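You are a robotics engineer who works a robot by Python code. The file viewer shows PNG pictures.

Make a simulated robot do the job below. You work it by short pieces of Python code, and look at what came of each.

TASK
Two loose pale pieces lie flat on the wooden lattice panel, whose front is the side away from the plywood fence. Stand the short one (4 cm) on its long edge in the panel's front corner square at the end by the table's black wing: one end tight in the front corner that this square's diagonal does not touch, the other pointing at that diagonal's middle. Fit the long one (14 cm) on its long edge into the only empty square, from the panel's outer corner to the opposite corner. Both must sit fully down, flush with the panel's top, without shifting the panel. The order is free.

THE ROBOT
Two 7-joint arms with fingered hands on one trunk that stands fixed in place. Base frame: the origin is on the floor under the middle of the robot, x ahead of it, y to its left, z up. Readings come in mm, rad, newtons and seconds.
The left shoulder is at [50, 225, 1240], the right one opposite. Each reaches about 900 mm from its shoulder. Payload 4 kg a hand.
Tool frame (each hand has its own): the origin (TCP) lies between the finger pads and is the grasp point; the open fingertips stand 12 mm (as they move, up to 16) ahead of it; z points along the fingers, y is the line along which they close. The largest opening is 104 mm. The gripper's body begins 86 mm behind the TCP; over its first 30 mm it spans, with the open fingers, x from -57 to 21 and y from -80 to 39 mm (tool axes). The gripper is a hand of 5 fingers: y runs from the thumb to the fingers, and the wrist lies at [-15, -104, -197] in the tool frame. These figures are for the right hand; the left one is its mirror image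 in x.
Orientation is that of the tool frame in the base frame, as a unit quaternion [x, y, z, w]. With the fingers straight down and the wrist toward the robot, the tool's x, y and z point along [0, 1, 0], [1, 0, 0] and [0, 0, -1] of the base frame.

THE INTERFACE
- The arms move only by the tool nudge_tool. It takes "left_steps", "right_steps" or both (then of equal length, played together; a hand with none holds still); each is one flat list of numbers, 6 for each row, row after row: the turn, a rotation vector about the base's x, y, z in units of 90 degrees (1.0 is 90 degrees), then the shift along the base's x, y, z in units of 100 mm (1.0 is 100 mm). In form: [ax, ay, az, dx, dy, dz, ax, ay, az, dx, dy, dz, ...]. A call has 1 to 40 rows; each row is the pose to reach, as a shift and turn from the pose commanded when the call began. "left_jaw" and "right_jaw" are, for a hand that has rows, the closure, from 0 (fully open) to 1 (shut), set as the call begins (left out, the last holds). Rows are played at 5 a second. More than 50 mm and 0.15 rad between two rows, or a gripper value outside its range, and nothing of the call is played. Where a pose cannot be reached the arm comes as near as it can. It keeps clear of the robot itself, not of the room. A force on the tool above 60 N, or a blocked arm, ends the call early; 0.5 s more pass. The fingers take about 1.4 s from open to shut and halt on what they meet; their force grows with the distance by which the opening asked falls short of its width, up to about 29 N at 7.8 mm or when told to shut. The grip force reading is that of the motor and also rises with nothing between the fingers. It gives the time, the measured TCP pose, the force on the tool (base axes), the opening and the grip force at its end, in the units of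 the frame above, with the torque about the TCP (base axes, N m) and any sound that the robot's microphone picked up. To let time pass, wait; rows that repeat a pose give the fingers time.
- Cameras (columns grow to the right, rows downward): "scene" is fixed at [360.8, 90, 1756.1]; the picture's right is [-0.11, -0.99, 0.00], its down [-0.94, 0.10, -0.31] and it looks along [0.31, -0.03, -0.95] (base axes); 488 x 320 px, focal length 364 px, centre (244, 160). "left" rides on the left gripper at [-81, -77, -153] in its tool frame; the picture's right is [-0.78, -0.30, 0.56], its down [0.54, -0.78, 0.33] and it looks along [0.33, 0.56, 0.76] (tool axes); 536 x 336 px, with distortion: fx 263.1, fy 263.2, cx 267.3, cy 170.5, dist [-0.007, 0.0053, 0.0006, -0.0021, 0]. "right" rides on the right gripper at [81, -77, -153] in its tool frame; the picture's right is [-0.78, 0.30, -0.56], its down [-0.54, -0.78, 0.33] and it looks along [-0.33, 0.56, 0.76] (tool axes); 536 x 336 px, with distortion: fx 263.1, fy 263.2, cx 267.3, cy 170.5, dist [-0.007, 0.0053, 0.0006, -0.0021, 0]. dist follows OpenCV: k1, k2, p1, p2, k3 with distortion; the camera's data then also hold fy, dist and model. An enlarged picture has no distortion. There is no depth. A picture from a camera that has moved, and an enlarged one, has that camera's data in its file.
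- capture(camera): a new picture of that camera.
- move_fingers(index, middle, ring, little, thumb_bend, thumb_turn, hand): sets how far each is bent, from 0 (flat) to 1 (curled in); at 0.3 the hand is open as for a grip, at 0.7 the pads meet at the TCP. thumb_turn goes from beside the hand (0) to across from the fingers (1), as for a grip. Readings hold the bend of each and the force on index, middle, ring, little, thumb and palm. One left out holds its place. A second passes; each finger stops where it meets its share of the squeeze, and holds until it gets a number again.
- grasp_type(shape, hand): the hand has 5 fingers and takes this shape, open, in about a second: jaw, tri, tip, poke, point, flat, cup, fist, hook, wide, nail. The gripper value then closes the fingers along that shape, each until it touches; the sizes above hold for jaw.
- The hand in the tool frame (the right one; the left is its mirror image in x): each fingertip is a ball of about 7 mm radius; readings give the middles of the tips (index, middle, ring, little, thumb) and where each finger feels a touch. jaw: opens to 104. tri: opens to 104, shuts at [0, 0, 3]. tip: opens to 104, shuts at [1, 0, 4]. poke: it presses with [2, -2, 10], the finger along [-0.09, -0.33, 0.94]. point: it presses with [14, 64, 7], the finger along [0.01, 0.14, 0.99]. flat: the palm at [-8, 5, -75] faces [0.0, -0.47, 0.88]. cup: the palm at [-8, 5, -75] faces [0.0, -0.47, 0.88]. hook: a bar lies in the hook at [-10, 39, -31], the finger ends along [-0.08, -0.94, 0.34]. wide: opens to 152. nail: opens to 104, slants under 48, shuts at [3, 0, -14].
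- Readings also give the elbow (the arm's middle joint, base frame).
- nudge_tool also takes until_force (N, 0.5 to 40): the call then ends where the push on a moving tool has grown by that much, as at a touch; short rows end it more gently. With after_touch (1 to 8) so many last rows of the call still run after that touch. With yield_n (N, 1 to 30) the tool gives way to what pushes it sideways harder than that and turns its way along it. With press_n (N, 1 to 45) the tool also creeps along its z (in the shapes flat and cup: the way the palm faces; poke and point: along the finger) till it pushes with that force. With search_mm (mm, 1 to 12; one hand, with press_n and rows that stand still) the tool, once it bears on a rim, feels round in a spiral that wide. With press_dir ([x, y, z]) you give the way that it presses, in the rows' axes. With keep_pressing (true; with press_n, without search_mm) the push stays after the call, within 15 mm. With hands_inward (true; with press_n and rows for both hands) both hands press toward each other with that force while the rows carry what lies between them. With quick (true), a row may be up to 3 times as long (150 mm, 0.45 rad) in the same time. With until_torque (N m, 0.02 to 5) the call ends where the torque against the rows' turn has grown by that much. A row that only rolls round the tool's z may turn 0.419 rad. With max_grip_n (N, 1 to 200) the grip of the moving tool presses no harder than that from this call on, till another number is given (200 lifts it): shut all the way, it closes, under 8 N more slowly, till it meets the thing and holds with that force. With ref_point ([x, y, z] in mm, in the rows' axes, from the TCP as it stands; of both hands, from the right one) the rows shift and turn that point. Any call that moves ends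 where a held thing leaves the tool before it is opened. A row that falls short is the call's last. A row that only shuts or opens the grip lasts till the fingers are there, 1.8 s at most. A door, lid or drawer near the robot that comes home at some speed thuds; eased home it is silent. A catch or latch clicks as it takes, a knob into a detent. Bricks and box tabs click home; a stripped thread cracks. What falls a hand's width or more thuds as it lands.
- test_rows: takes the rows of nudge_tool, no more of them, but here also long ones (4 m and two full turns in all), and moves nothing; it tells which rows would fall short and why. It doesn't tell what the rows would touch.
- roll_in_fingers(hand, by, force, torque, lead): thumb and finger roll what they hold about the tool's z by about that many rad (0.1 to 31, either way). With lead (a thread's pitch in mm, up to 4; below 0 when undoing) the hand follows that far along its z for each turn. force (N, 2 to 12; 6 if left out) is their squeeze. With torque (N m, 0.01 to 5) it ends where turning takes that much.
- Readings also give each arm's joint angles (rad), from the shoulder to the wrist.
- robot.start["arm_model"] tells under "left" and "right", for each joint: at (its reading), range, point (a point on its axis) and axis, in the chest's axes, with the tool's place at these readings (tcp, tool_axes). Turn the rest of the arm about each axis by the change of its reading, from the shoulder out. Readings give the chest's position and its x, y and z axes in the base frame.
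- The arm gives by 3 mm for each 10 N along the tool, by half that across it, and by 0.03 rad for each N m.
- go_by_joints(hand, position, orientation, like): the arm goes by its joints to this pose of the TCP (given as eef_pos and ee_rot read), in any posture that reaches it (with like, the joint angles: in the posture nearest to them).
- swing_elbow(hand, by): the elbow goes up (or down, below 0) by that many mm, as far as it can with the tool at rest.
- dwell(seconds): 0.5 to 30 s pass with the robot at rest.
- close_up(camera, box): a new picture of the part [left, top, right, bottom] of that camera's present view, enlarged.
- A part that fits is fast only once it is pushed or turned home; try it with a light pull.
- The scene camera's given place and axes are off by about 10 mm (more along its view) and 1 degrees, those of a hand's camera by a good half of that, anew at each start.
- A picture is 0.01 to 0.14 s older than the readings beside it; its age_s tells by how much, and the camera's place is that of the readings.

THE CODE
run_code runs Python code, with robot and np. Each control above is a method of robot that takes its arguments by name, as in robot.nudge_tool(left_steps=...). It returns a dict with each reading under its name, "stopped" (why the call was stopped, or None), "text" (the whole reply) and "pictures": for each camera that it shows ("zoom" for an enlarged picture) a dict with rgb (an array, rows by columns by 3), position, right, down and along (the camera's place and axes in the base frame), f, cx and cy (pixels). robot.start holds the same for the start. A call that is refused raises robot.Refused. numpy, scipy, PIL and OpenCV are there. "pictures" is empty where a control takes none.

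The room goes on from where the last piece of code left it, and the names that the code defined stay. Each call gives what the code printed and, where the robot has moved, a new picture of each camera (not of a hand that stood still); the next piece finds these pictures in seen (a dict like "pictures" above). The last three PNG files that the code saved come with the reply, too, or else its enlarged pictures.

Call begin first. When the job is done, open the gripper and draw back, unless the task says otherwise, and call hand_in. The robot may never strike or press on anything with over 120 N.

Request:
begin()

```text
The code runs in /workdir/runs/start0.
t: 0.0
left_eef_pos: [451.1, 312.1, 1109.1]
left_ee_rot: [0.642, 0.767, 0.0, 0.0]
left_wrist_force: [0.9, -0.2, 0.3]
left_torque: [0.0, 0.01, 0.0]
left_opening: 103.6
left_finger_force: 0.0
left_shape: jaw
left_bend: [0.3, 0.3, 0.3, 0.3, 0.3, 0.97]
left_finger forces: [0.0, 0.0, 0.0, 0.1, 0.0, 0.1]
left_fingertips: [[-5.7, 57.7, 3.0], [11.0, 59.4, 4.0], [27.7, 60.4, 0.7], [42.6, 57.6, -19.1], [0.2, -58.7, 2.1]]
left_joint angles: [0.857, 1.187, -0.508, 2.302, 1.045, -1.707, 0.991]
left_elbow: [165.6, 547.7, 1161.7]
right_eef_pos: [610.9, -175.9, 1157.5]
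right_ee_rot: [0.643, 0.766, 0.0, 0.0]
right_wrist_force: [-0.1, 0.9, -0.4]
right_torque: [0.02, 0.0, -0.01]
right_opening: 103.6
right_finger_force: 0.2
right_shape: jaw
right_bend: [0.3, 0.3, 0.3, 0.3, 0.3, 0.97]
right_finger forces: [0.0, 0.0, 0.0, 0.1, 0.1, 0.1]
right_fingertips: [[6.2, 57.9, 3.1], [-11.4, 58.5, 4.1], [-28.1, 58.5, 0.5], [-42.8, 57.0, -19.0], [0.3, -59.2, 1.9]]
right_joint angles: [1.288, 0.63, -0.82, 1.712, 0.962, -1.662, 0.613]
right_elbow: [335.0, -418.6, 1169.5]
chest position: [0.0, 0.1, 1239.4]
chest axes: [[1.0, 0.0, 0.0], [0.0, 1.0, 0.0], [0.0, 0.0, 1.0]]
at 0 s; pictures: scene, right, left
```

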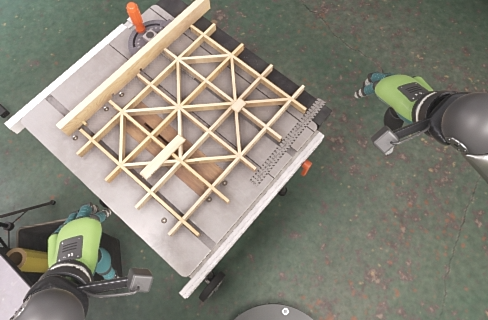

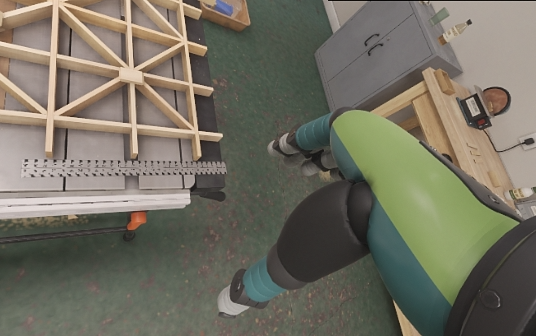

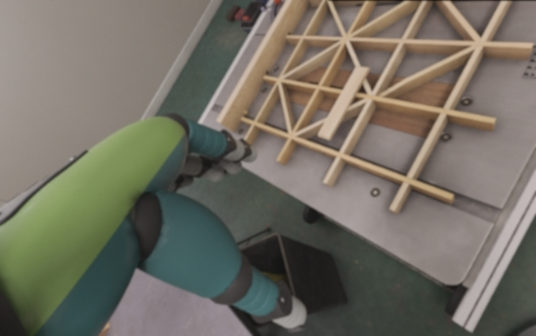

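```python
from PIL import Image
import cv2, json
print(robot.start.keys())
for k,p in robot.start['pictures'].items():
    print(k, {a:b for a,b in p.items() if a!='rgb'})
print(robot.start['arm_model'])
r=robot.close_up(camera='scene', box=[50,10,340,250])
p=r['pictures']['zoom']; print(p['rgb'].shape, {a:b for a,b in p.items() if a!='rgb'})
print(r['text'])
```

```text
dict_keys(['stopped', 'text', 't', 'left_eef_pos', 'left_ee_rot', 'left_wrist_force', 'left_torque', 'left_opening', 'left_finger_force', 'left_shape', 'left_bend', 'left_finger forces', 'left_fingertips', 'left_joint angles', 'left_elbow', 'right_eef_pos', 'right_ee_rot', 'right_wrist_force', 'right_torque', 'right_opening', 'right_finger_force', 'right_shape', 'right_bend', 'right_finger forces', 'right_fingertips', 'right_joint angles', 'right_elbow', 'chest position', 'chest axes', 'pictures', 'arm_model'])
scene {'position': array([ 360.8,   90. , 1756.1]), 'right': array([-0.1073, -0.9942,  0.    ]), 'down': array([-0.9445,  0.102 , -0.3122]), 'along': array([ 0.3104, -0.0335, -0.95  ]), 'f': 364.1, 'cx': 244.0, 'cy': 160.0, 'age_s': 0.04}
right {'position': array([ 522.4, -108.4, 1310.1]), 'right': array([ 0.428 , -0.7118,  0.5569]), 'down': array([-0.6713, -0.6629, -0.3314]), 'along': array([ 0.6051, -0.2321, -0.7616]), 'f': 263.1, 'cx': 267.3, 'cy': 170.5, 'fy': 263.2, 'dist': array([-0.007 ,  0.0053,  0.0006, -0.0021,  0.    ]), 'model': 'radial', 'age_s': 0.044}
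left {'position': array([ 389.6,  217.4, 1262.3]), 'right': array([-0.1543, -0.816 , -0.5571]), 'down': array([-0.8587,  0.3897, -0.3328]), 'along': array([ 0.4887,  0.427 , -0.7608]), 'f': 263.1, 'cx': 267.3, 'cy': 170.5, 'fy': 263.2, 'dist': array([-0.007 ,  0.0053,  0.0006, -0.0021,  0.    ]), 'model': 'radial', 'age_s': 0.031}
{'left': {'at': [0.85731, 1.18735, -0.50824, 2.30174, 1.04563, -1.70763, 0.99152], 'range': [[-1.15192, 2.96706], [-0.40143, 2.56563], [-2.56563, 2.56563], [0.03491, 2.51327], [-2.86234, 2.86234], [-2.00713, 2.00713], [-3.00197, 3.00197]], 'point': [[50.0, 155.0, 0.0], [50.0, 225.0, 0.0], [79.7, 322.4, -25.7], [167.3, 545.9, -78.4], [235.5, 477.6, -31.2], [345.7, 308.3, 66.5], [378.2, 314.1, 22.6]], 'axis': [[0.0, -1.0, 0.0], [0.6544, 0.0, 0.7561], [-0.2829, -0.9274, 0.2449], [0.2941, -0.3269, -0.8981], [-0.4908, 0.7547, -0.4354], [-0.5622, -0.6561, -0.5035], [-0.5925, -0.1052, 0.7986]], 'slides': [False, False, False, False, False, False, False], 'tcp': [451.1, 311.8, -130.7], 'tool_axes': [[-0.1751, 0.9846, -0.0002], [0.9846, 0.1751, 0.0], [0.0, -0.0002, -1.0]]}, 'right': {'at': [1.28858, 0.62989, -0.81943, 1.71304, 0.96098, -1.66103, 0.61313], 'range': [[-1.15192, 2.96706], [-0.40143, 2.56563], [-2.56563, 2.56563], [0.03491, 2.51327], [-2.86234, 2.86234], [-2.00713, 2.00713], [-3.00197, 3.00197]], 'point': [[50.0, -155.0, 0.0], [50.0, -225.0, 0.0], [131.5, -286.9, -23.6], [333.7, -419.4, -68.0], [402.3, -358.8, -11.6], [511.7, -208.9, 114.6], [544.2, -203.1, 70.6]], 'axis': [[0.0, -1.0, 0.0], [-0.2784, 0.0, -0.9605], [0.7761, -0.5891, -0.225], [-0.1827, -0.5516, 0.8139], [0.4875, 0.6681, 0.5622], [0.5953, -0.7253, 0.3458], [0.5922, 0.1052, -0.7989]], 'slides': [False, False, False, False, False, False, False], 'tcp': [611.8, -175.8, -82.7],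 'tool_axes': [[-0.1743, 0.9847, 0.0005], [0.9847, 0.1743, -0.0004], [-0.0005, 0.0004, -1.0]]}}
(320, 488, 3) {'position': array([ 360.8,   90. , 1756.1]), 'right': array([-0.1073, -0.9942,  0.    ]), 'down': array([-0.9445,  0.102 , -0.3122]), 'along': array([ 0.3104, -0.0335, -0.95  ]), 'f': 485.5, 'cx': 309.3, 'cy': 200.0, 'age_s': 0.04}
1.33 times; it has an f, cx and cy of its own
at 0 s; pictures: 002_zoom.png
```

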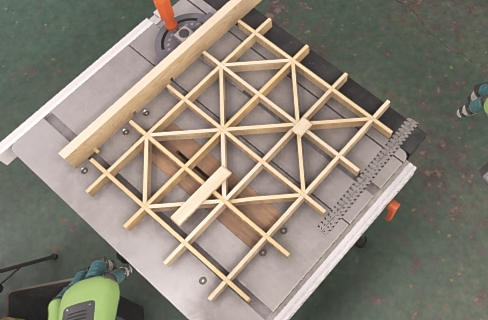

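```python
def save(p,name,s=2):
    im=Image.fromarray(p['rgb'] if isinstance(p,dict) else p)
    im=im.resize((im.width*s,im.height*s),Image.LANCZOS); im.save(name)
def zoom(cam,box,name=None,s=2):
    p=robot.close_up(camera=cam,box=box)['pictures']['zoom']
    if name: save(p,name,s)
    return p
Z0=zoom('scene',[60,10,340,245],'a.png',2)
Z1=zoom('scene',[180,30,340,140],'b.png',2)
Z2=zoom('scene',[90,120,260,240],'c.png',2)
for z in (Z0,Z1,Z2): print(z['f'],z['cx'],z['cy'])
```

```text
495.8 303.9 204.3
1059.2 197.5 378.2
970.9 428.0 106.7
at 0 s; pictures: a.png, b.png, c.png
```

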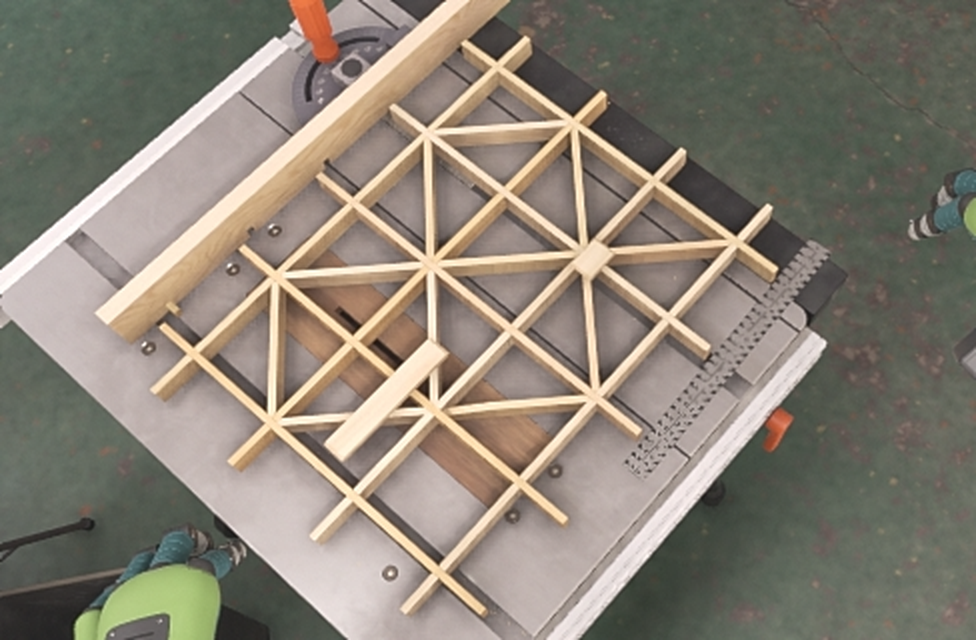

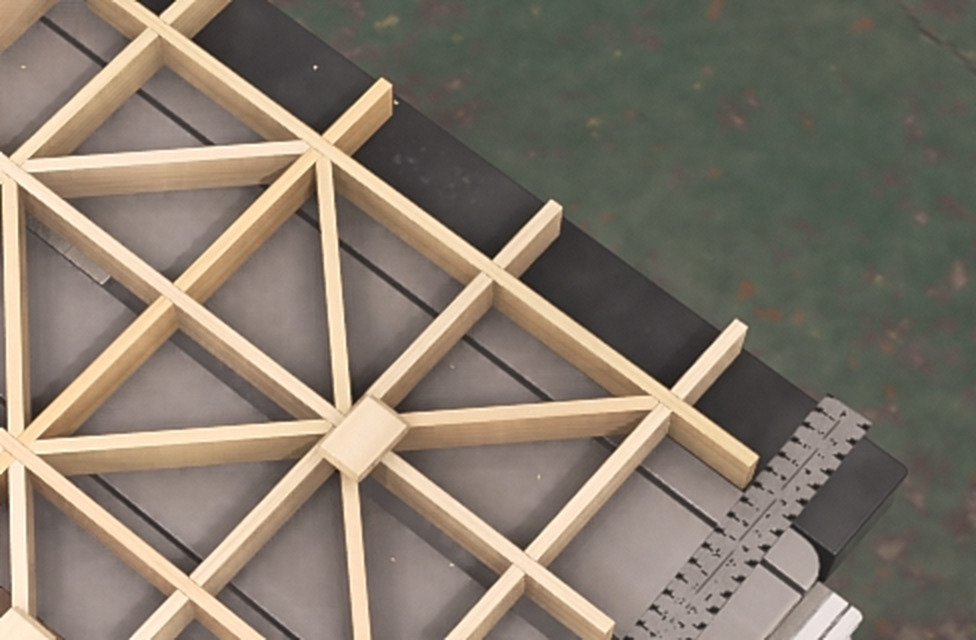

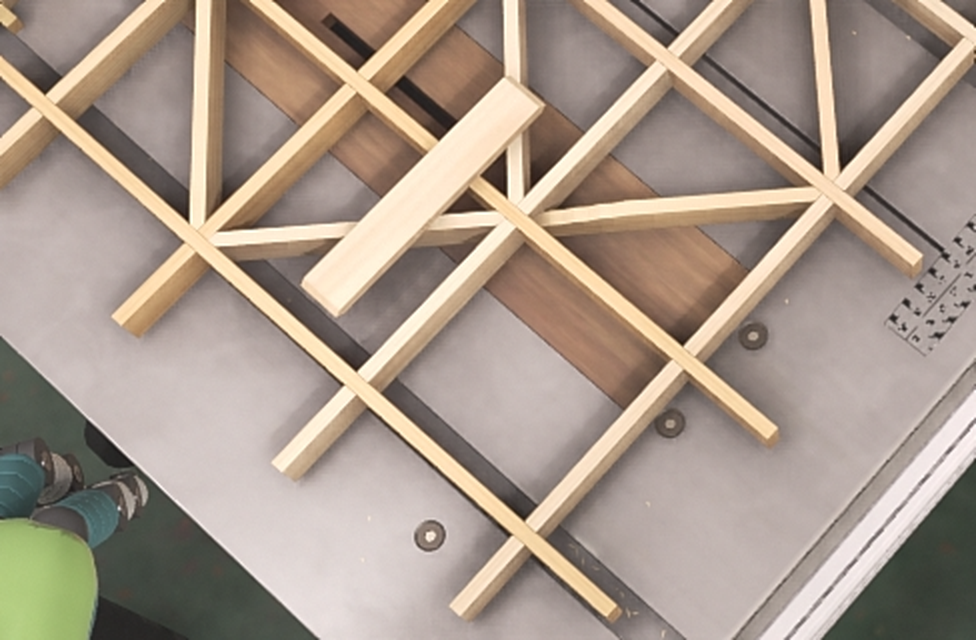

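```python
ZR=zoom('right',[0,0,268,210],'a.png',2)
ZL=zoom('left',[220,0,536,230],'b.png',2)
ZR2=zoom('right',[85,45,175,105],'c.png',2)
for z in (ZR,ZL,ZR2): print(z['rgb'].shape,{a:b for a,b in z.items() if a!='rgb'})
```

```text
(332, 536, 3) {'position': array([ 522.4, -108.4, 1310.1]), 'right': array([ 0.428 , -0.7118,  0.5569]), 'down': array([-0.6713, -0.6629, -0.3314]), 'along': array([ 0.6051, -0.2321, -0.7616]), 'f': 414.7, 'cx': 435.7, 'cy': 269.4, 'age_s': 0.044}
(332, 536, 3) {'position': array([ 389.6,  217.4, 1262.3]), 'right': array([-0.1543, -0.816 , -0.5571]), 'down': array([-0.8587,  0.3897, -0.3328]), 'along': array([ 0.4887,  0.427 , -0.7608]), 'f': 378.3, 'cx': 138.3, 'cy': 246.0, 'age_s': 0.031}
(332, 536, 3) {'position': array([ 522.4, -108.4, 1310.1]), 'right': array([ 0.428 , -0.7118,  0.5569]), 'down': array([-0.6713, -0.6629, -0.3314]), 'along': array([ 0.6051, -0.2321, -0.7616]), 'f': 1453.2, 'cx': 1024.9, 'cy': 693.5, 'age_s': 0.044}
at 0 s; pictures: a.png, b.png, c.png
```

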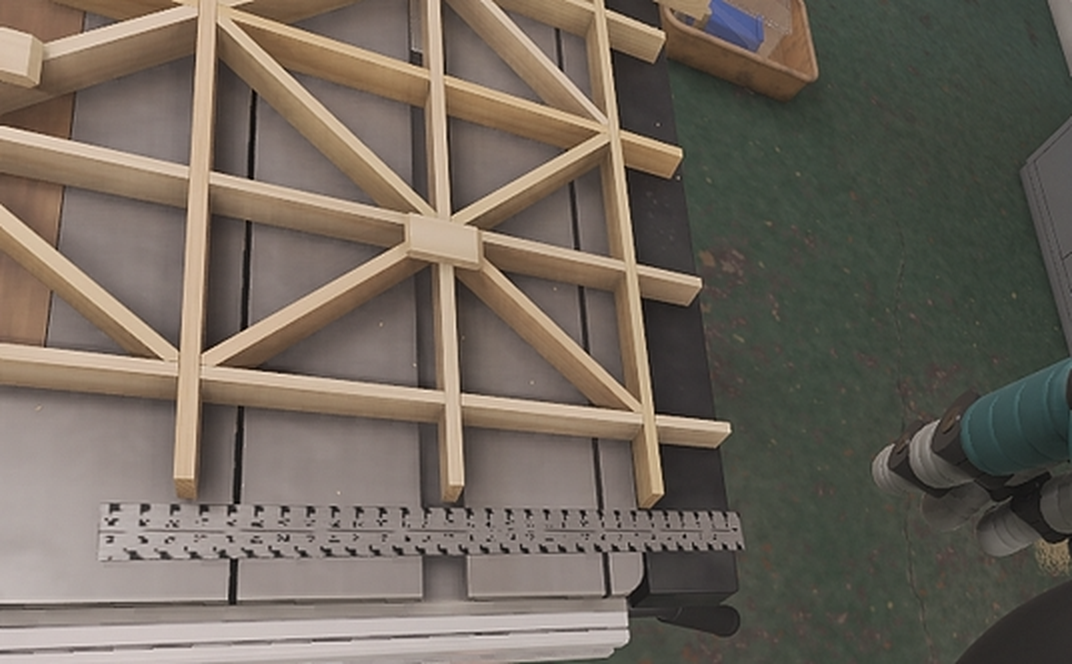

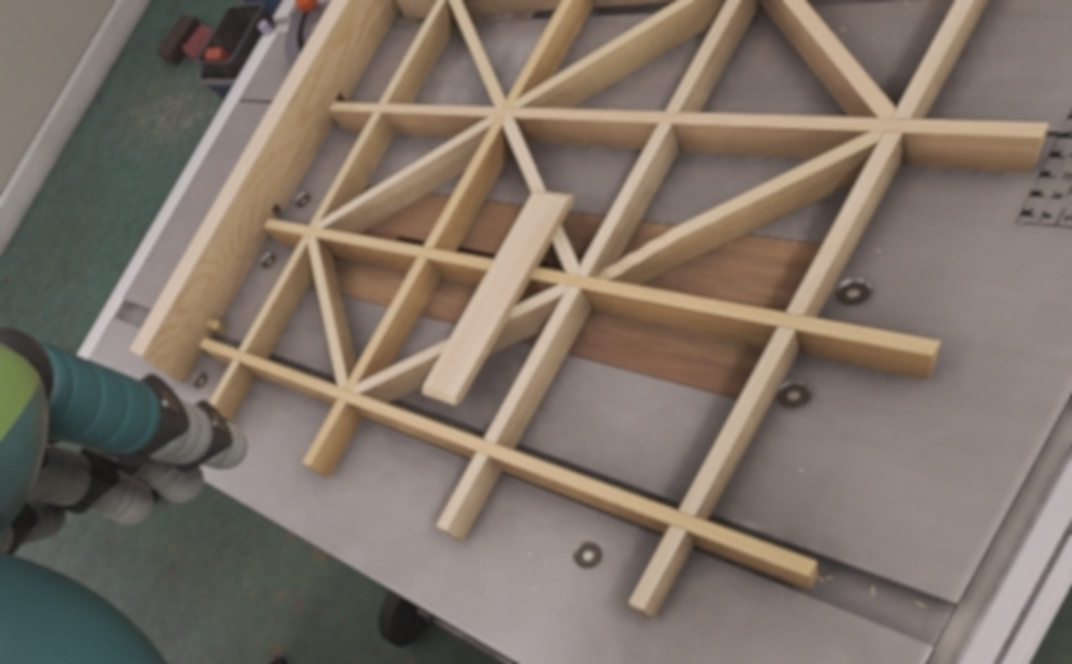

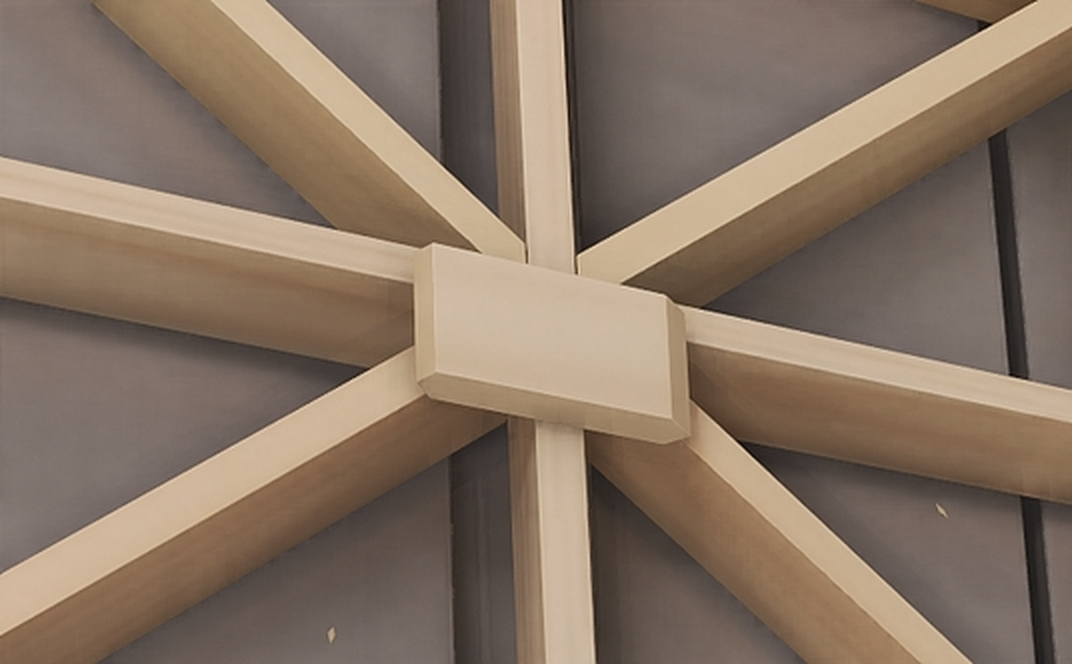

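```python
from scipy.optimize import least_squares
from scipy.spatial.transform import Rotation as Rot
np.set_printoptions(precision=2,suppress=True,linewidth=160)
def ray(p,u,v,s=1):
    u=(u+0.5)/s-0.5 if s!=1 else u; v=(v+0.5)/s-0.5 if s!=1 else v
    x=(u-p['cx'])/p['f']; y=(v-p['cy'])/p.get('fy',p['f'])
    if 'dist' in p:
        K=np.array([[p['f'],0,p['cx']],[0,p['fy'],p['cy']],[0,0,1]])
        x,y=cv2.undistortPoints(np.array([[[u,v]]],float),K,np.array(p['dist'],float))[0,0]
    d=np.array(p['along'])+x*np.array(p['right'])+y*np.array(p['down'])
    return np.array(p['position'],float),d/np.linalg.norm(d)
def tri(rays):
    A=np.zeros((3,3));b=np.zeros(3)
    for o,d in rays:
        M=np.eye(3)-np.outer(d,d);A+=M;b+=M@o
    x=np.linalg.solve(A,b)
    return x,[np.linalg.norm(np.cross(x-o,d)) for o,d in rays]
def onz(p,u,v,z,s=1):
    o,d=ray(p,u,v,s); return o+d*(z-o[2])/d[2]
nS={(0,0):(443,575),(0,1):(354,497),(0,2):(272,422),(0,3):(195,353),(1,0):(520,483),(1,1):(432,408),(1,2):(353,341),(1,3):(277,278),(2,0):(596,397),(2,1):(511,329),(2,2):(429,263),(2,3):(353,203),(3,0):(670,317),(3,2):(504,193),(3,3):(428,133),(4,0):(735,243),(4,1):(655,181),(4,2):(574,123),(4,3):(497,68)}
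nR={(2,0):(190,368),(3,0):(453,398),(4,0):(647,420),(2,1):(199,178),(4,1):(631,268),(4,2):(614,135),(3,2):(436,80),(2,2):(207,5)}
nL={(0,0):(685,522),(0,1):(492,448),(0,2):(347,394),(0,3):(240,356),(1,0):(795,321),(1,1):(582,280),(1,2):(428,253),(1,3):(313,231),(2,0):(893,124),(2,1):(669,117),(2,2):(505,110),(2,3):(380,107)}
for k in nS:
    rs=[ray(P,*n[k],2) for P,n in((Z0,nS),(ZR,nR),(ZL,nL)) if k in n]
    if len(rs)>1:
        x,e=tri(rs);print(k,x,np.array(e))
```

```text
(0, 0) [503.64 215.86 926.99] [3. 3.]
(0, 1) [576.92 284.35 923.22] [1.99 1.99]
(0, 2) [657.15 357.38 911.44] [2.56 2.56]
(0, 3) [733.8  429.66 906.09] [2.31 2.31]
(1, 0) [577.48 144.92 913.94] [1. 1.]
(1, 1) [653.74 215.1  911.3 ] [2.41 2.41]
(1, 2) [728.97 284.94 906.57] [2.14 2.14]
(1, 3) [800.56 353.73 907.71] [2.42 2.42]
(2, 0) [659.94  68.76 895.6 ] [4.96 3.55 1.57]
(2, 1) [734.29 139.7  894.84] [4.02 2.57 1.79]
(2, 2) [809.42 211.53 896.65] [4.18 2.36 2.02]
(2, 3) [873.54 281.68 906.2 ] [1.55 1.55]
(3, 0) [727.88  -8.23 900.47] [3.22 3.22]
(3, 2) [881.01 136.9  891.13] [2.67 2.67]
(4, 0) [796.57 -80.64 901.12] [2.57 2.57]
(4, 1) [870.47 -11.92 902.71] [1.83 1.83]
(4, 2) [950.83  60.42 893.68] [1.69 1.69]
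at 0 s; pictures: none, as the robot has not moved
```

```python
import pickle, copy
R0=Rot.from_matrix(np.array([[0,1,0],[1,0,0],[0,0,-1]]).T)
def Rz(a): return Rot.from_euler('z',a,degrees=True)
def Rx(a): return Rot.from_euler('x',a,degrees=True)
def Ry(a): return Rot.from_euler('y',a,degrees=True)
def ori(psi,ty=0,tx=0): return Rz(psi)*R0*Ry(ty)*Rx(tx)
last=dict(robot.start)
def upd(r):
    for k,v in r.items():
        if k!='pictures': last[k]=v
    return r
def pose(h): return np.array(last[h+'_eef_pos'],float),Rot.from_quat(last[h+'_ee_rot'])
cmd={h:pose(h) for h in('left','right')}
def mkrows(h,p,R,step=30,ang=0.12,n=None,hold=0):
    p0,Rc=cmd[h]; dp=np.array(p,float)-p0; rv=(R*Rc.inv()).as_rotvec()
    if n is None: n=max(1,int(np.ceil(np.linalg.norm(dp)/step)),int(np.ceil(np.linalg.norm(rv)/ang)))
    rows=[np.r_[rv*k/n/(np.pi/2),dp*k/n/100] for k in range(1,n+1)]
    rows+= [rows[-1]]*hold
    return rows
def flat(rows): return [float(x) for r in rows for x in r]
def st(h):
    p,R=pose(h); e=(R*cmd[h][1].inv()).as_rotvec()
    print(h,'t',last['t'],'pos',p,'err',p-cmd[h][0],'rerr',np.degrees(e),'F',last[h+'_wrist_force'],'open',last[h+'_opening'],'ff',last[h+'_finger forces'],'stop',last.get('stopped'))
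def go(h,p=None,R=None,step=30,ang=0.12,hold=0,jaw=None,quiet=False,n=None,**kw):
    if p is None: p=cmd[h][0]
    if R is None: R=cmd[h][1]
    rows=mkrows(h,p,R,step,ang,n,hold)
    a={h+'_steps':flat(rows)}
    if jaw is not None: a[h+'_jaw']=jaw
    r=upd(robot.nudge_tool(**a,**kw))
    if r['stopped'] or 'press_n' in kw or 'yield_n' in kw: cmd[h]=pose(h)
    else: cmd[h]=(np.array(p,float),R)
    if not quiet: st(h)
    return r
def test(h,p,R):
    rows=mkrows(h,p,R,40,0.14)
    return robot.test_rows(**{h+'_steps':flat(rows)})['text']
def cap(cam):
    r=robot.capture(camera=cam); upd(r); p=r['pictures'][cam]
    if cam!='scene': p['tcp']=pose(cam)
    p['cam']=cam
    return p
print(test('right',[660,-60,1080],ori(30)))
r=go('right',[660,-60,1080],ori(30))
print(r['text']); print(r['pictures'].keys())
r=robot.capture(camera='right'); print(r['text'], r.keys())
```

```text
every row is in reach
right fingertips at the last pose, as now bent (base frame): [[708.0, -26.0, 1077.0], [717.0, -40.0, 1076.0], [726.0, -55.0, 1080.0], [732.0, -69.0, 1099.0], [610.0, -89.0, 1078.0]]
right t 1.5 pos [ 662.6  -60.  1079. ] err [ 2.6  0.  -1. ] rerr [-0.3   0.17 -0.26] F [0.5, 0.1, -0.1] open 103.8 ff [0.0, 0.0, 0.0, 0.1, 0.0, 0.0] stop None
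t: 1.5
left_eef_pos: [451.0, 311.9, 1109.2]
left_ee_rot: [0.642, 0.767, 0.0, 0.0]
left_wrist_force: [-0.1, 0.1, 0.6]
left_torque: [-0.03, 0.0, -0.01]
left_opening: 103.6
left_finger_force: 0.2
left_shape: jaw
left_bend: [0.3, 0.3, 0.3, 0.3, 0.3, 0.97]
left_finger forces: [0.1, 0.0, 0.0, 0.0, 0.1, 0.0]
left_fingertips: [[-5.7, 57.7, 3.0], [11.0, 59.4, 4.0], [27.7, 60.4, 0.7], [42.6, 57.6, -19.1], [0.2, -58.7, 2.1]]
left_joint angles: [0.857, 1.187, -0.508, 2.302, 1.045, -1.709, 0.991]
left_elbow: [165.6, 547.7, 1161.7]
right_eef_pos: [662.6, -60.0, 1079.0]
right_ee_rot: [0.502, 0.865, -0.003, 0.0]
right_wrist_force: [0.5, 0.1, -0.1]
right_torque: [0.01, 0.01, 0.01]
right_opening: 103.8
right_finger_force: 0.1
right_shape: jaw
right_bend: [0.3, 0.3, 0.3, 0.3, 0.3, 0.97]
right_finger forces: [0.0, 0.0, 0.0, 0.1, 0.0, 0.0]
right_fingertips: [[6.2, 57.9, 3.1], [-11.4, 58.5, 4.1], [-28.1, 58.5, 0.5], [-42.8, 57.0, -19.0], [0.3, -59.2, 1.9]]
right_joint angles: [1.237, 0.377, -0.92, 1.428, 0.951, -1.403, 0.302]
right_elbow: [366.0, -337.7, 1142.5]
right joints allow a turn about the tool's z of: [2.269, -1.396]
chest position: [-0.1, 0.0, 1239.4]
chest axes: [[1.0, -0.0001, 0.0001], [0.0001, 1.0, 0.0001], [-0.0001, -0.0001, 1.0]]
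dict_keys([])
taken dict_keys(['stopped', 'text', 'taken', 'pictures'])
at 2 s; pictures: scene, right
```

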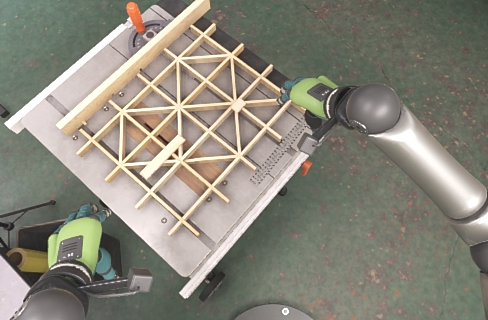

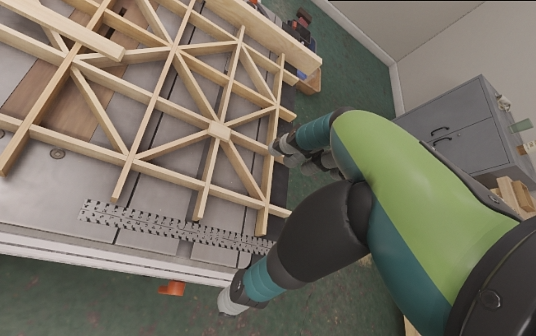

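```python
def settle(h,t=0.5,quiet=False):
    upd(robot.dwell(seconds=t))
    if not quiet: st(h)
VR=[]
settle('right'); VR.append(cap('right'))
plan=[([620,60,1060],ori(40)),([600,150,1040],ori(70)),([700,130,1070],ori(95)),([760,40,1060],ori(75,10,10)),([720,0,1040],ori(50,-15,-10))]
for p,R in plan:
    t=test('right',p,R).split('\n')[0]; print(t)
    if 'every row' not in t: continue
    go('right',p,R,quiet=True); settle('right'); VR.append(cap('right'))
def sheet(ps,name,cols=2):
    ims=[p['rgb'] if isinstance(p,dict) else p for p in ps]
    H=max(i.shape[0] for i in ims);W=max(i.shape[1] for i in ims)
    rows=(len(ims)+cols-1)//cols
    S=np.zeros((rows*H,cols*W,3),np.uint8)
    for k,i in enumerate(ims): S[(k//cols)*H:(k//cols)*H+i.shape[0],(k%cols)*W:(k%cols)*W+i.shape[1]]=i
    Image.fromarray(S).save(name)
sheet(VR,'a.png')
```

```text
right t 2.0 pos [ 662.5  -59.8 1079.2] err [ 2.5  0.2 -0.8] rerr [-0.3   0.17 -0.  ] F [0.9, 0.5, -0.5] open 103.8 ff [0.0, 0.1, 0.1, 0.0, 0.1, 0.1] stop None
every row is in reach
right t 4.0 pos [ 620.3   60.4 1061.1] err [0.3 0.4 1.1] rerr [-0.06  0.15  0.1 ] F [0.3, 0.1, -0.2] open 103.8 ff [0.0, 0.1, 0.0, 0.0, 0.0, 0.1] stop None
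every row is in reach
right t 5.9 pos [ 601.4  150.5 1040.4] err [1.4 0.5 0.4] rerr [-0.07  0.25 -0.17] F [0.5, -0.4, -0.2] open 103.8 ff [0.0, 0.1, 0.0, 0.1, 0.1, 0.1] stop None
right hand would fall short: row 3, 4 (row 3: the arm is stretched; short by 6.0 mm and 0.017 rad; no clear posture reaches the last pose from here; it does with the tool turned by [0.052, -0.524, 0.0] rad about the base axes)
right hand would fall short: row 3, 4, 5 (row 3: the arm is stretched; short by 14.0 mm and 0.017 rad; no clear posture reaches the last pose from here)
every row is in reach
right t 8.2 pos [ 721.2    0.2 1036.4] err [ 1.2  0.2 -3.6] rerr [-0.01  0.21  0.01] F [-0.4, 0.3, -0.2] open 103.8 ff [0.0, 0.0, 0.0, 0.0, 0.0, 0.0] stop None
at 8 s; pictures: scene, right, a.png
```

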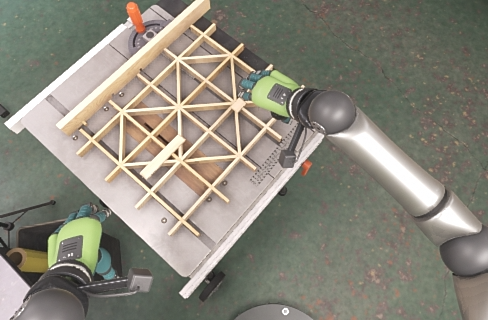

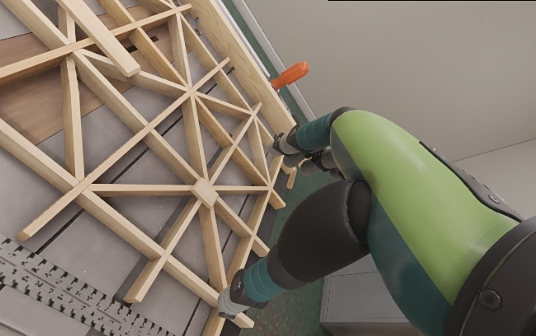

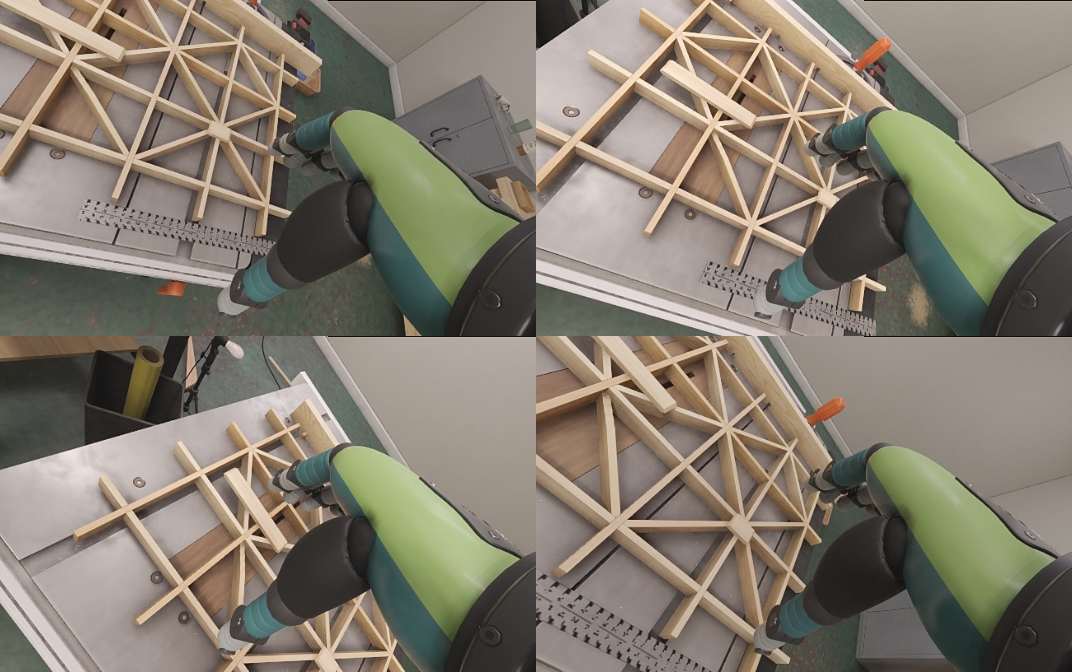

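```python
AM=robot.start['arm_model']; CH=np.array([0,0,1239.4])
def fk(h,q,all=False):
    m=AM[h]; Rm=np.eye(3); t=np.zeros(3); pts=[]
    for i in range(7):
        a=np.array(m['axis'][i]);a=a/np.linalg.norm(a); c=np.array(m['point'][i])
        pts.append(Rm@c+t+CH)
        Ri=cv2.Rodrigues(a*(q[i]-m['at'][i]))[0]
        t=t+Rm@(c-Ri@c); Rm=Rm@Ri
    p=Rm@np.array(m['tcp'])+t+CH; R=Rm@np.array(m['tool_axes']).T
    return (p,R,np.array(pts)) if all else (p,R)
print(fk('right',last['right_joint angles'])[0],last['right_eef_pos'])
def ik(h,p,R,q0=None):
    m=AM[h]; lo,hi=np.array(m['range']).T
    q0=np.array(last[h+'_joint angles'] if q0 is None else q0); Rt=R.as_matrix()
    def f(q):
        a,b=fk(h,q); return np.r_[a-p,200*cv2.Rodrigues(b@Rt.T)[0].ravel(),0.3*(q-q0)]
    s=least_squares(f,np.clip(q0,lo+.06,hi-.06),bounds=(lo+.05,hi-.05),max_nfev=60)
    return s.x,np.linalg.norm(s.fun[:6])
for h in ('right','left'):
    _,R_,P_=fk(h,AM[h]['at'],True); print(h,(P_-_)@R_, np.linalg.norm(P_[5]-P_[1]),np.linalg.norm(P_[3]-P_[1]),np.linalg.norm(P_[5]-P_[3]))
# camera helper
def camRT(p,corr=None):
    M=np.array([p['right'],p['down'],p['along']],float).T
    U,_,Vt=np.linalg.svd(M);M=U@Vt; o=np.array(p['position'],float)
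    c=CORR[p['cam']] if corr is None else corr
    return M@cv2.Rodrigues(np.array(c[:3],float))[0], o+M@c[3:6]
CORR={k:np.zeros(6) for k in('scene','left','right')}
def proj(p,X,corr=None):
    M,o=camRT(p,corr); Y=(np.atleast_2d(X)-o)@M
    z=np.maximum(Y[:,2],1e-3);x=Y[:,0]/z;y=Y[:,1]/z
    if 'dist' in p:
        k1,k2,p1,p2,k3=p['dist']; r2=np.minimum(x*x+y*y,4); g=1+k1*r2+k2*r2*r2
        x,y=x*g+2*p1*x*y+p2*(r2+2*x*x), y*g+p1*(r2+2*y*y)+2*p2*x*y
    return np.c_[p['cx']+p['f']*x,p['cy']+p.get('fy',p['f'])*y]
def ray(p,u,v,s=1):
    u=(u+0.5)/s-0.5; v=(v+0.5)/s-0.5
    x=(u-p['cx'])/p['f']; y=(v-p['cy'])/p.get('fy',p['f'])
    if 'dist' in p:
        K=np.array([[p['f'],0,p['cx']],[0,p['fy'],p['cy']],[0,0,1]])
        x,y=cv2.undistortPoints(np.array([[[u,v]]],float),K,np.array(p['dist'],float))[0,0]
    M,o=camRT(p); d=M@np.array([x,y,1.]); return o,d/np.linalg.norm(d)
for z,c in((Z0,'scene'),(Z1,'scene'),(Z2,'scene'),(ZR,'right'),(ZR2,'right'),(ZL,'left')): z['cam']=c
def lat(L,ij,dz=0):
    ij=np.atleast_2d(np.array(ij,float)); a=L[3]
    ei=np.array([np.cos(a),np.sin(a),0]);ej=np.array([-np.sin(a),np.cos(a),0])
    return L[:3]+L[4]*(ij[:,:1]*ei+ij[:,1:2]*ej)+np.array([0,0,1.])*np.atleast_1d(dz)[:,None]
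obs=[(Z0,nS,2),(ZR,nR,2),(ZL,nL,2),
 (VR[0],{(2,0):(130,160),(3,0):(207,186),(4,0):(266,205),(1,1):(73,58),(2,2):(175,47),(4,2):(278,105),(2,1):(155,97),(1,0):(25,126)},1),
 (VR[1],{(0,0):(574-536,145),(1,0):(678-536,189),(2,0):(751-536,223),(1,1):(714-536,122),(0,1):(638-536,80),(2,2):(792-536,113)},1),
 (VR[2],{(0,0):(127,510-336),(1,0):(183,587-336),(0,1):(203,475-336),(1,1):(245,537-336),(0,2):(251,450-336)},1),
 (VR[3],{(2,0):(618-536,521-336),(2,2):(726-536,426-336),(1,1):(608-536,388-336),(2,1):(682-536,465-336),(3,0):(698-536,587-336),(4,2):(807-536,524-336)},1)]
def res(x):
    L=x[:5]; C={'scene':x[5:11],'right':x[11:17],'left':x[17:23]}; r=[]
    for P,n,s in obs:
        uv=(np.array(list(n.values()),float)+.5)/s-.5
        r.append((proj(P,lat(L,list(n.keys())),C[P['cam']])-uv).ravel())
    r+= [C['scene']/np.r_[[.017]*3,[10]*3],C['right']/np.r_[[.01]*3,[5]*3],C['left']/np.r_[[.01]*3,[5]*3]]
    return np.concatenate(r)
s=least_squares(res,np.r_[510,215,900,-0.8,105,np.zeros(18)],loss='soft_l1')
LAT=s.x[:5]; CORR={'scene':s.x[5:11],'right':s.x[11:17],'left':s.x[17:23]}
print(LAT,np.degrees(LAT[3]),np.std(s.fun)); 
for k,c in CORR.items(): print(k,np.degrees(c[:3]),c[3:])
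```

```text
[ 721.07    0.05 1037.24] [721.2, 0.2, 1036.4]
right [[ 118.44 -549.61  -82.41]
 [  49.52 -561.81  -82.44]
 [ -25.65 -492.34  -58.9 ]
 [-191.39 -316.31  -14.66]
 [-143.65 -238.22  -71.07]
 [ -15.05 -104.42 -197.26]
 [ -15.02  -71.39 -153.28]] 475.98241564158644 350.5724604129651 330.66147341351996
left [[ -84.18 -422.38 -130.67]
 [ -15.26 -410.12 -130.68]
 [  75.45 -363.82 -105.  ]
 [ 280.18 -238.44  -52.35]
 [ 200.98 -183.25  -99.53]
 [  14.97 -104.39 -197.2 ]
 [  15.    -71.37 -153.3 ]] 314.3240843460774 350.546230902573 330.5697052060276
[525.1  219.82 881.81  -0.81 105.73] -46.54185827275295 1.1702877560147036
scene [0.54 0.06 0.09] [ 0.31 -2.63  8.14]
right [-0.14  0.27  0.16] [4.12 2.66 1.44]
left [-0.15  0.18  0.18] [-0.69 -2.82  8.11]
at 8 s; pictures: none, as the robot has not moved
```

```python
def zoom(cam,box,name=None,s=2):
    r=robot.close_up(camera=cam,box=[int(b) for b in box]); p=r['pictures']['zoom']; p['cam']=cam
    if cam!='scene': p['tcp']=pose(cam)
    if name: save(p,name,s)
    return p
def tiles(cam):
    bx=[[0,0,268,168],[0,168,268,336],[200,0,468,168]] if cam=='right' else [[268,0,536,168],[268,168,536,336],[68,0,336,168]]
    return [cap(cam)]+[zoom(cam,b) for b in bx]
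TR=[tiles('right')]
plan=[([690,60,1000],ori(20,0,25)),([620,200,1010],ori(60,15,15)),([560,200,1000],ori(85,0,10)),([560,230,1030],ori(30,-10,0)),([650,40,1000],ori(80,25,0)),([660,-20,1000],ori(0,0,-5))]
for p,R in plan:
    print(ik('right',p,R)[1])
    t=test('right',p,R).split('\n')[0]; print(t)
    if 'every row' not in t or p[1]>190: 
        print('skip'); continue
    go('right',p,R,quiet=True); settle('right'); TR.append(tiles('right'))
sheet([t[0] for t in TR],'a.png')
```

```text
4.931751712977234
right hand would fall short: row 7 (row 7: joint 2, 4 at its end (1 is at the shoulder); short by 4.0 mm and 0.052 rad; no clear posture reaches the last pose from here; it does with the tool turned by [0.087, -0.244, 0.0] rad about the base axes)
skip
14.604700656301244
right hand would fall short: row 6 (row 6: joint 2 at its end (1 is at the shoulder); short by 27.0 mm and 0.087 rad; no clear posture reaches the last pose from here; it does with the tool turned by [0.436, -0.244, -0.14] rad about the base axes)
skip
0.0012699340070294791
every row is in reach
skip
9.637190175477062e-05
every row is in reach
skip
9.91752462275415
right hand would fall short: row 7 (row 7: the arm is stretched; short by 9.0 mm and 0.087 rad; no clear posture reaches the last pose from here; it does with the tool turned by [0.262, -0.419, -0.157] rad about the base axes)
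skip
1.1607566325323098e-05
every row is in reach
right t 10.8 pos [ 661.7  -18.4 1000.2] err [1.7 1.6 0.2] rerr [-0.08 -0.11 -0.08] F [-1.5, 0.4, -0.1] open 103.8 ff [0.0, 0.1, 0.1, 0.0, 0.0, 0.0] stop None
at 11 s; pictures: scene, right, a.png
```

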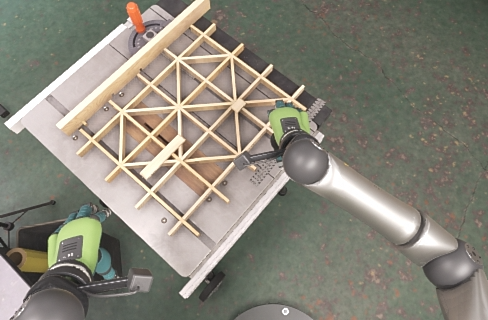

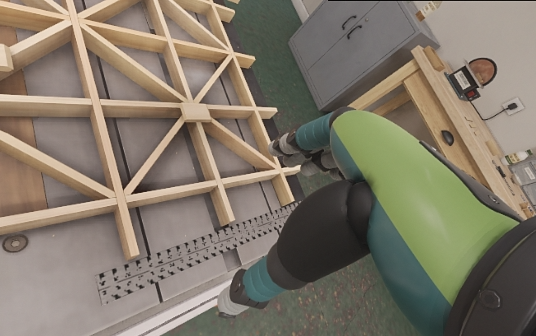

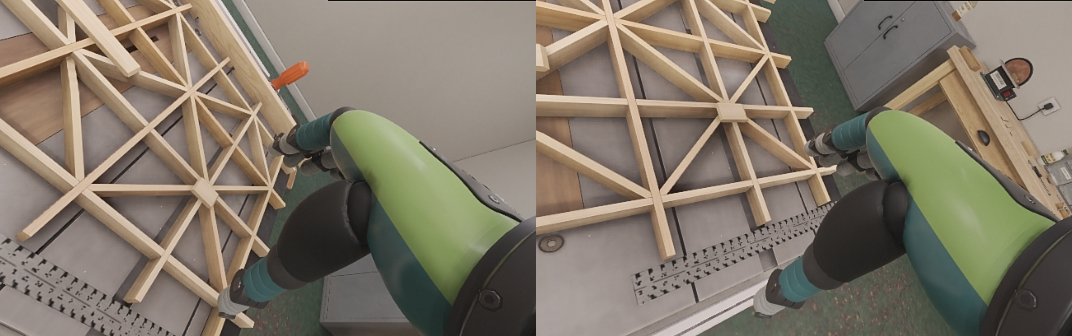

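```python
print(test('left',[420,450,1130],ori(0)).split('\n')[0])
go('left',[420,450,1130],ori(0))
plan=[([680,40,990],ori(80,-25,0)),([610,170,1000],ori(60,-10,5)),([560,220,990],ori(90,0,0)),([560,250,1010],ori(35,-10,-10))]
for p,R in plan:
    t=test('right',p,R).split('\n')[0]; print(t)
    if 'every row' not in t: continue
    go('right',p,R,quiet=True); settle('right'); TR.append(tiles('right'))
sheet([t[0] for t in TR[2:]],'a.png')
```

```text
every row is in reach
left t 12.2 pos [ 421.3  451.  1130.2] err [1.3 1.  0.2] rerr [-0.08 -0.24  0.  ] F [-0.5, -0.1, 0.3] open 103.6 ff [0.1, 0.0, 0.0, 0.0, 0.1, 0.0] stop None
every row is in reach
right t 15.7 pos [681.2  39.8 991.2] err [ 1.2 -0.2  1.2] rerr [-0.1  -0.27 -0.24] F [-0.5, 0.1, 0.5] open 103.8 ff [0.0, 0.0, 0.0, 0.0, 0.0, 0.0] stop None
every row is in reach
right t 17.7 pos [610.9 169.9 999.1] err [ 0.9 -0.1 -0.9] rerr [-0.28  0.06 -0.  ] F [0.4, 0.9, -0.2] open 103.8 ff [0.0, 0.1, 0.0, 0.0, 0.1, 0.0] stop None
every row is in reach
right t 19.7 pos [560.2 220.5 989.9] err [ 0.2  0.5 -0.1] rerr [-0.   -0.11  0.  ] F [-1.9, -0.1, 0.2] open 103.8 ff [0.0, 0.1, 0.0, 0.1, 0.0, 0.0] stop None
every row is in reach
right t 22.4 pos [ 560.1  251.2 1010.4] err [0.1 1.2 0.4] rerr [-0.06  0.17  0.21] F [-0.1, 0.2, 0.1] open 103.8 ff [0.0, 0.0, 0.0, 0.1, 0.0, 0.1] stop None
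at 22 s; pictures: scene, right, left, a.png
```

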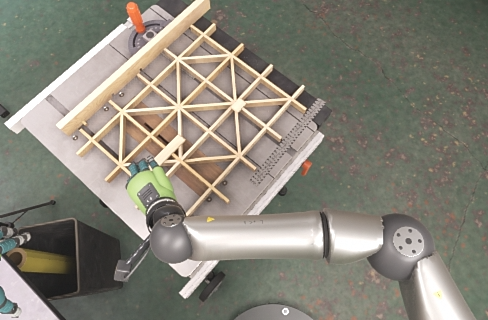

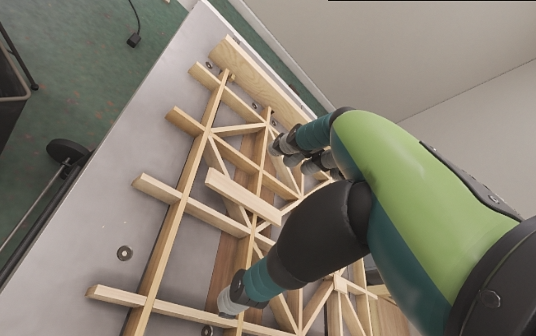

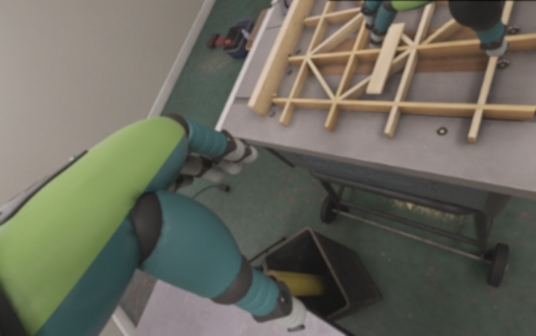

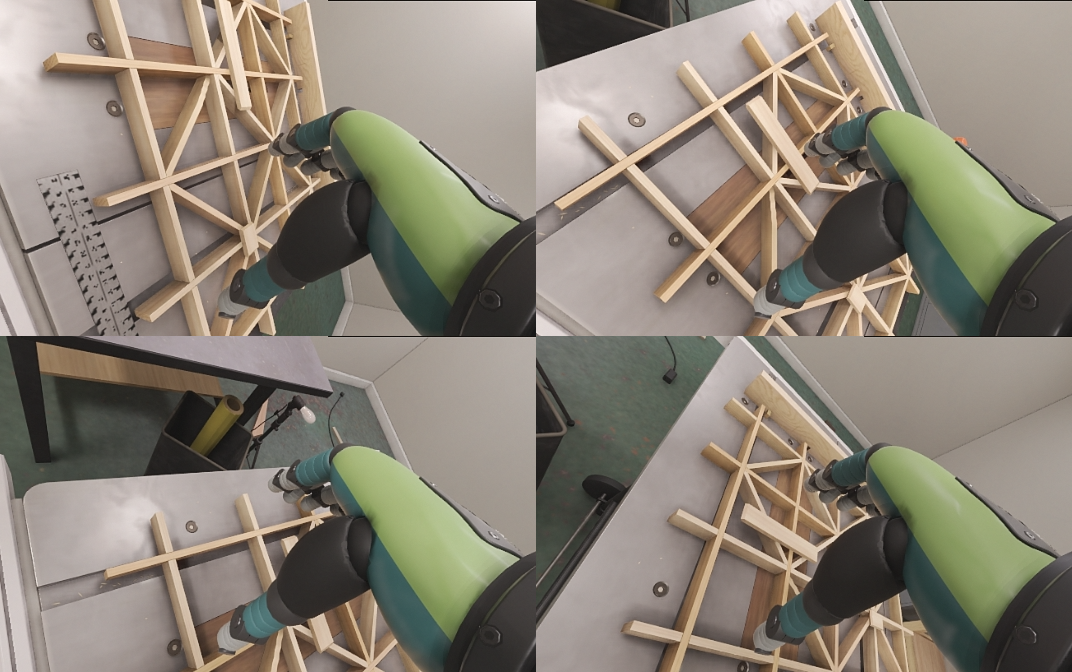

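```python
from scipy.ndimage import map_coordinates, gaussian_filter
# lattice params: L=[x,y,ztop,yaw,pitch,thick,height]
LAT=np.r_[LAT[:5],8.5,25.]
def samples(nper=5):
    S=[] # (i,j, side di, side dj, dir)
    fr=np.linspace(.28,.72,nper)
    for j in range(4):
        for i in list(np.concatenate([k+fr for k in range(4)]))+[-.15,-.25,-.35,4.15,4.25,4.35]:
            for sg in(-1,1): S.append((i,j,0,sg))
    for i in range(5):
        for j in list(np.concatenate([k+fr for k in range(3)]))+[-.15,-.25,-.35]:
            for sg in(-1,1): S.append((i,j,sg,0))
    return np.array(S,float)
SM=samples()
def smp3(L,S,dz=0): return lat(L,S[:,:2]+S[:,2:4]*L[5]/2/L[4],np.full(len(S),dz))
HANDPOLY={'right':np.array([(262,150),(275,120),(330,100),(400,110),(536,200),(536,336),(205,336),(210,285),(262,240),(290,200),(285,175)])}
HANDPOLY['left']=np.c_[536-HANDPOLY['right'][:,0],HANDPOLY['right'][:,1]+5]
BASE={'right':dict(f=263.1,cx=267.3,cy=170.5),'left':dict(f=263.1,cx=267.3,cy=170.5)}
def inhand(p,uv):
    if p['cam']=='scene': return np.zeros(len(uv),bool)
    b=BASE[p['cam']]; q=(uv-[p['cx'],p['cy']])/p['f']*b['f']+[b['cx'],b['cy']]
    return np.array([cv2.pointPolygonTest(HANDPOLY[p['cam']].astype(np.float32),(float(a),float(c)),True)>-4 for a,c in q])
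def gray(p):
    if '_g' not in p:
        a=p['rgb'].astype(float); p['_g']=gaussian_filter(a[...,0]*.6+a[...,1]*.4,0.6)
    return p['_g']
OFF=0.5 # continuous coords -> pixel index
def findedges(p,L,w,S=None,thr=4):
    S=SM if S is None else S
    X=smp3(L,S); M,o=camRT(p); uv=proj(p,X)
    T=S.copy(); T[:,0]+=0.01*abs(S[:,3]); T[:,1]+=0.01*abs(S[:,2]); tg=proj(p,smp3(L,T))-uv; tg/=np.linalg.norm(tg,axis=1)[:,None]+1e-9
    out=uv-proj(p,lat(L,S[:,:2],np.zeros(len(S)))); n=np.c_[-tg[:,1],tg[:,0]]; hw=(n*out).sum(1); n*=np.sign(hw)[:,None]; hw=abs(hw)
    H,W=p['rgb'].shape[:2]
    ok=(uv[:,0]>w+3)&(uv[:,0]<W-w-3)&(uv[:,1]>w+3)&(uv[:,1]<H-w-3)&(((X-o)@M)[:,2]>50)&(hw>1.2)
    ok[ok]&=~inhand(p,uv[ok])
    idx=np.where(ok)[0]; g=gray(p); ts=np.arange(-w,w+.01,.25); R=[]
    for k in idx:
        P=uv[k]-OFF+ts[:,None,None]*n[k]+np.arange(-2,3)[None,:,None]*tg[k]
        pr=map_coordinates(g,[P[...,1],P[...,0]],order=1,mode='nearest').mean(1)
        d=-gaussian_filter(np.gradient(pr,.25),1.5); m=np.argmax(d)
        if d[m]<thr or m in(0,len(d)-1): continue
        dl=0.5*(d[m-1]-d[m+1])/(d[m-1]-2*d[m]+d[m+1]-1e-9)
        R.append(np.r_[S[k],uv[k]+n[k]*(ts[m]+dl*.25),n[k],d[m]])
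    return np.array(R).reshape(-1,9)
def overlay(p,L=None,s=2,extra=None):
    L=LAT if L is None else L
    im=np.array(Image.fromarray(p['rgb']).resize((p['rgb'].shape[1]*s,p['rgb'].shape[0]*s),Image.LANCZOS))
    M,o=camRT(p)
    def dots(X,col):
        X=X[((X-o)@M)[:,2]>30]
        for u,v in proj(p,X)*s-.5:
            if 0<=u<im.shape[1] and 0<=v<im.shape[0]: cv2.circle(im,(int(u*8),int(v*8)),8,col,-1,cv2.LINE_AA,3)
    dots(smp3(L,SM),(255,0,0)); dots(smp3(L,SM,-L[6]),(0,0,255))
    if extra is not None: dots(extra,(0,200,0))
    return im
def calib(views,w,cams=('right','scene'),fixL=False):
    global LAT
    E=[findedges(p,LAT,w) for p in views]
    def res(x):
        L=np.r_[x[:6],LAT[6]] if not fixL else LAT; C={c:x[6+6*k:12+6*k] for k,c in enumerate(cams)}; r=[]
        for p,e in zip(views,E):
            if len(e): r.append(((proj(p,smp3(L,e[:,:4]),C[p['cam']])-e[:,4:6])*e[:,6:8]).sum(1))
        for c in cams: r.append(C[c]/np.r_[[.01]*3,[5]*3]/(2 if c=='scene' else 1))
        return np.concatenate(r)
    s=least_squares(res,np.concatenate([LAT[:6]]+[CORR[c] for c in cams]),loss='cauchy',f_scale=0.8,x_scale='jac')
    if not fixL: LAT=np.r_[s.x[:6],LAT[6]]
    for k,c in enumerate(cams): CORR[c]=s.x[6+6*k:12+6*k]
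    print('n',len(s.fun),'med',np.median(abs(s.fun)),'LAT',LAT,np.degrees(LAT[3]),*[(c,np.degrees(CORR[c][:3]),CORR[c][3:]) for c in cams])
vs=[p for t in TR for p in t[1:]]
calib([t[0] for t in TR]+VR+[Z0],4)
calib([t[0] for t in TR]+VR+[Z0],3)
calib(vs+[Z0,Z1,Z2],4); calib(vs+[Z0,Z1,Z2],3);calib(vs+[Z0,Z1,Z2],2.5)
Image.fromarray(overlay(TR[1][1])).save('a.png');Image.fromarray(overlay(TR[3][1])).save('b.png');Image.fromarray(overlay(TR[5][2])).save('c.png')
```

```text
n 1991 med 0.1615051176142286 LAT [524.55 217.47 883.93  -0.82 106.25   7.24  25.  ] -46.86691554414373 ('right', array([-0.26,  0.52,  0.33]), array([3.83, 5.44, 0.47])) ('scene', array([0.58, 0.02, 0.34]), array([ 4.57, -2.96,  4.07]))
n 1932 med 0.16627803180855497 LAT [524.55 217.42 883.83  -0.82 106.27   7.21  25.  ] -46.87720356014847 ('right', array([-0.27,  0.54,  0.34]), array([3.67, 5.56, 0.45])) ('scene', array([0.58, 0.02, 0.36]), array([ 4.74, -2.87,  3.93]))
Traceback (most recent call last):
  File "code10", line 73, in <module>
    calib(vs+[Z0,Z1,Z2],4); calib(vs+[Z0,Z1,Z2],3);calib(vs+[Z0,Z1,Z2],2.5)
    ~~~~~^^^^^^^^^^^^^^^^^
  File "code10", line 59, in calib
    E=[findedges(p,LAT,w) for p in views]
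       ~~~~~~~~~^^^^^^^^^
  File "code10", line 36, in findedges
    ok[ok]&=~inhand(p,uv[ok])
            ^^^^^^^^^^^^^^^^^
TypeError: ufunc 'invert' not supported for the input types, and the inputs could not be safely coerced to any supported types according to the casting rule ''safe''
at 22 s; pictures: none, as the robot has not moved
```

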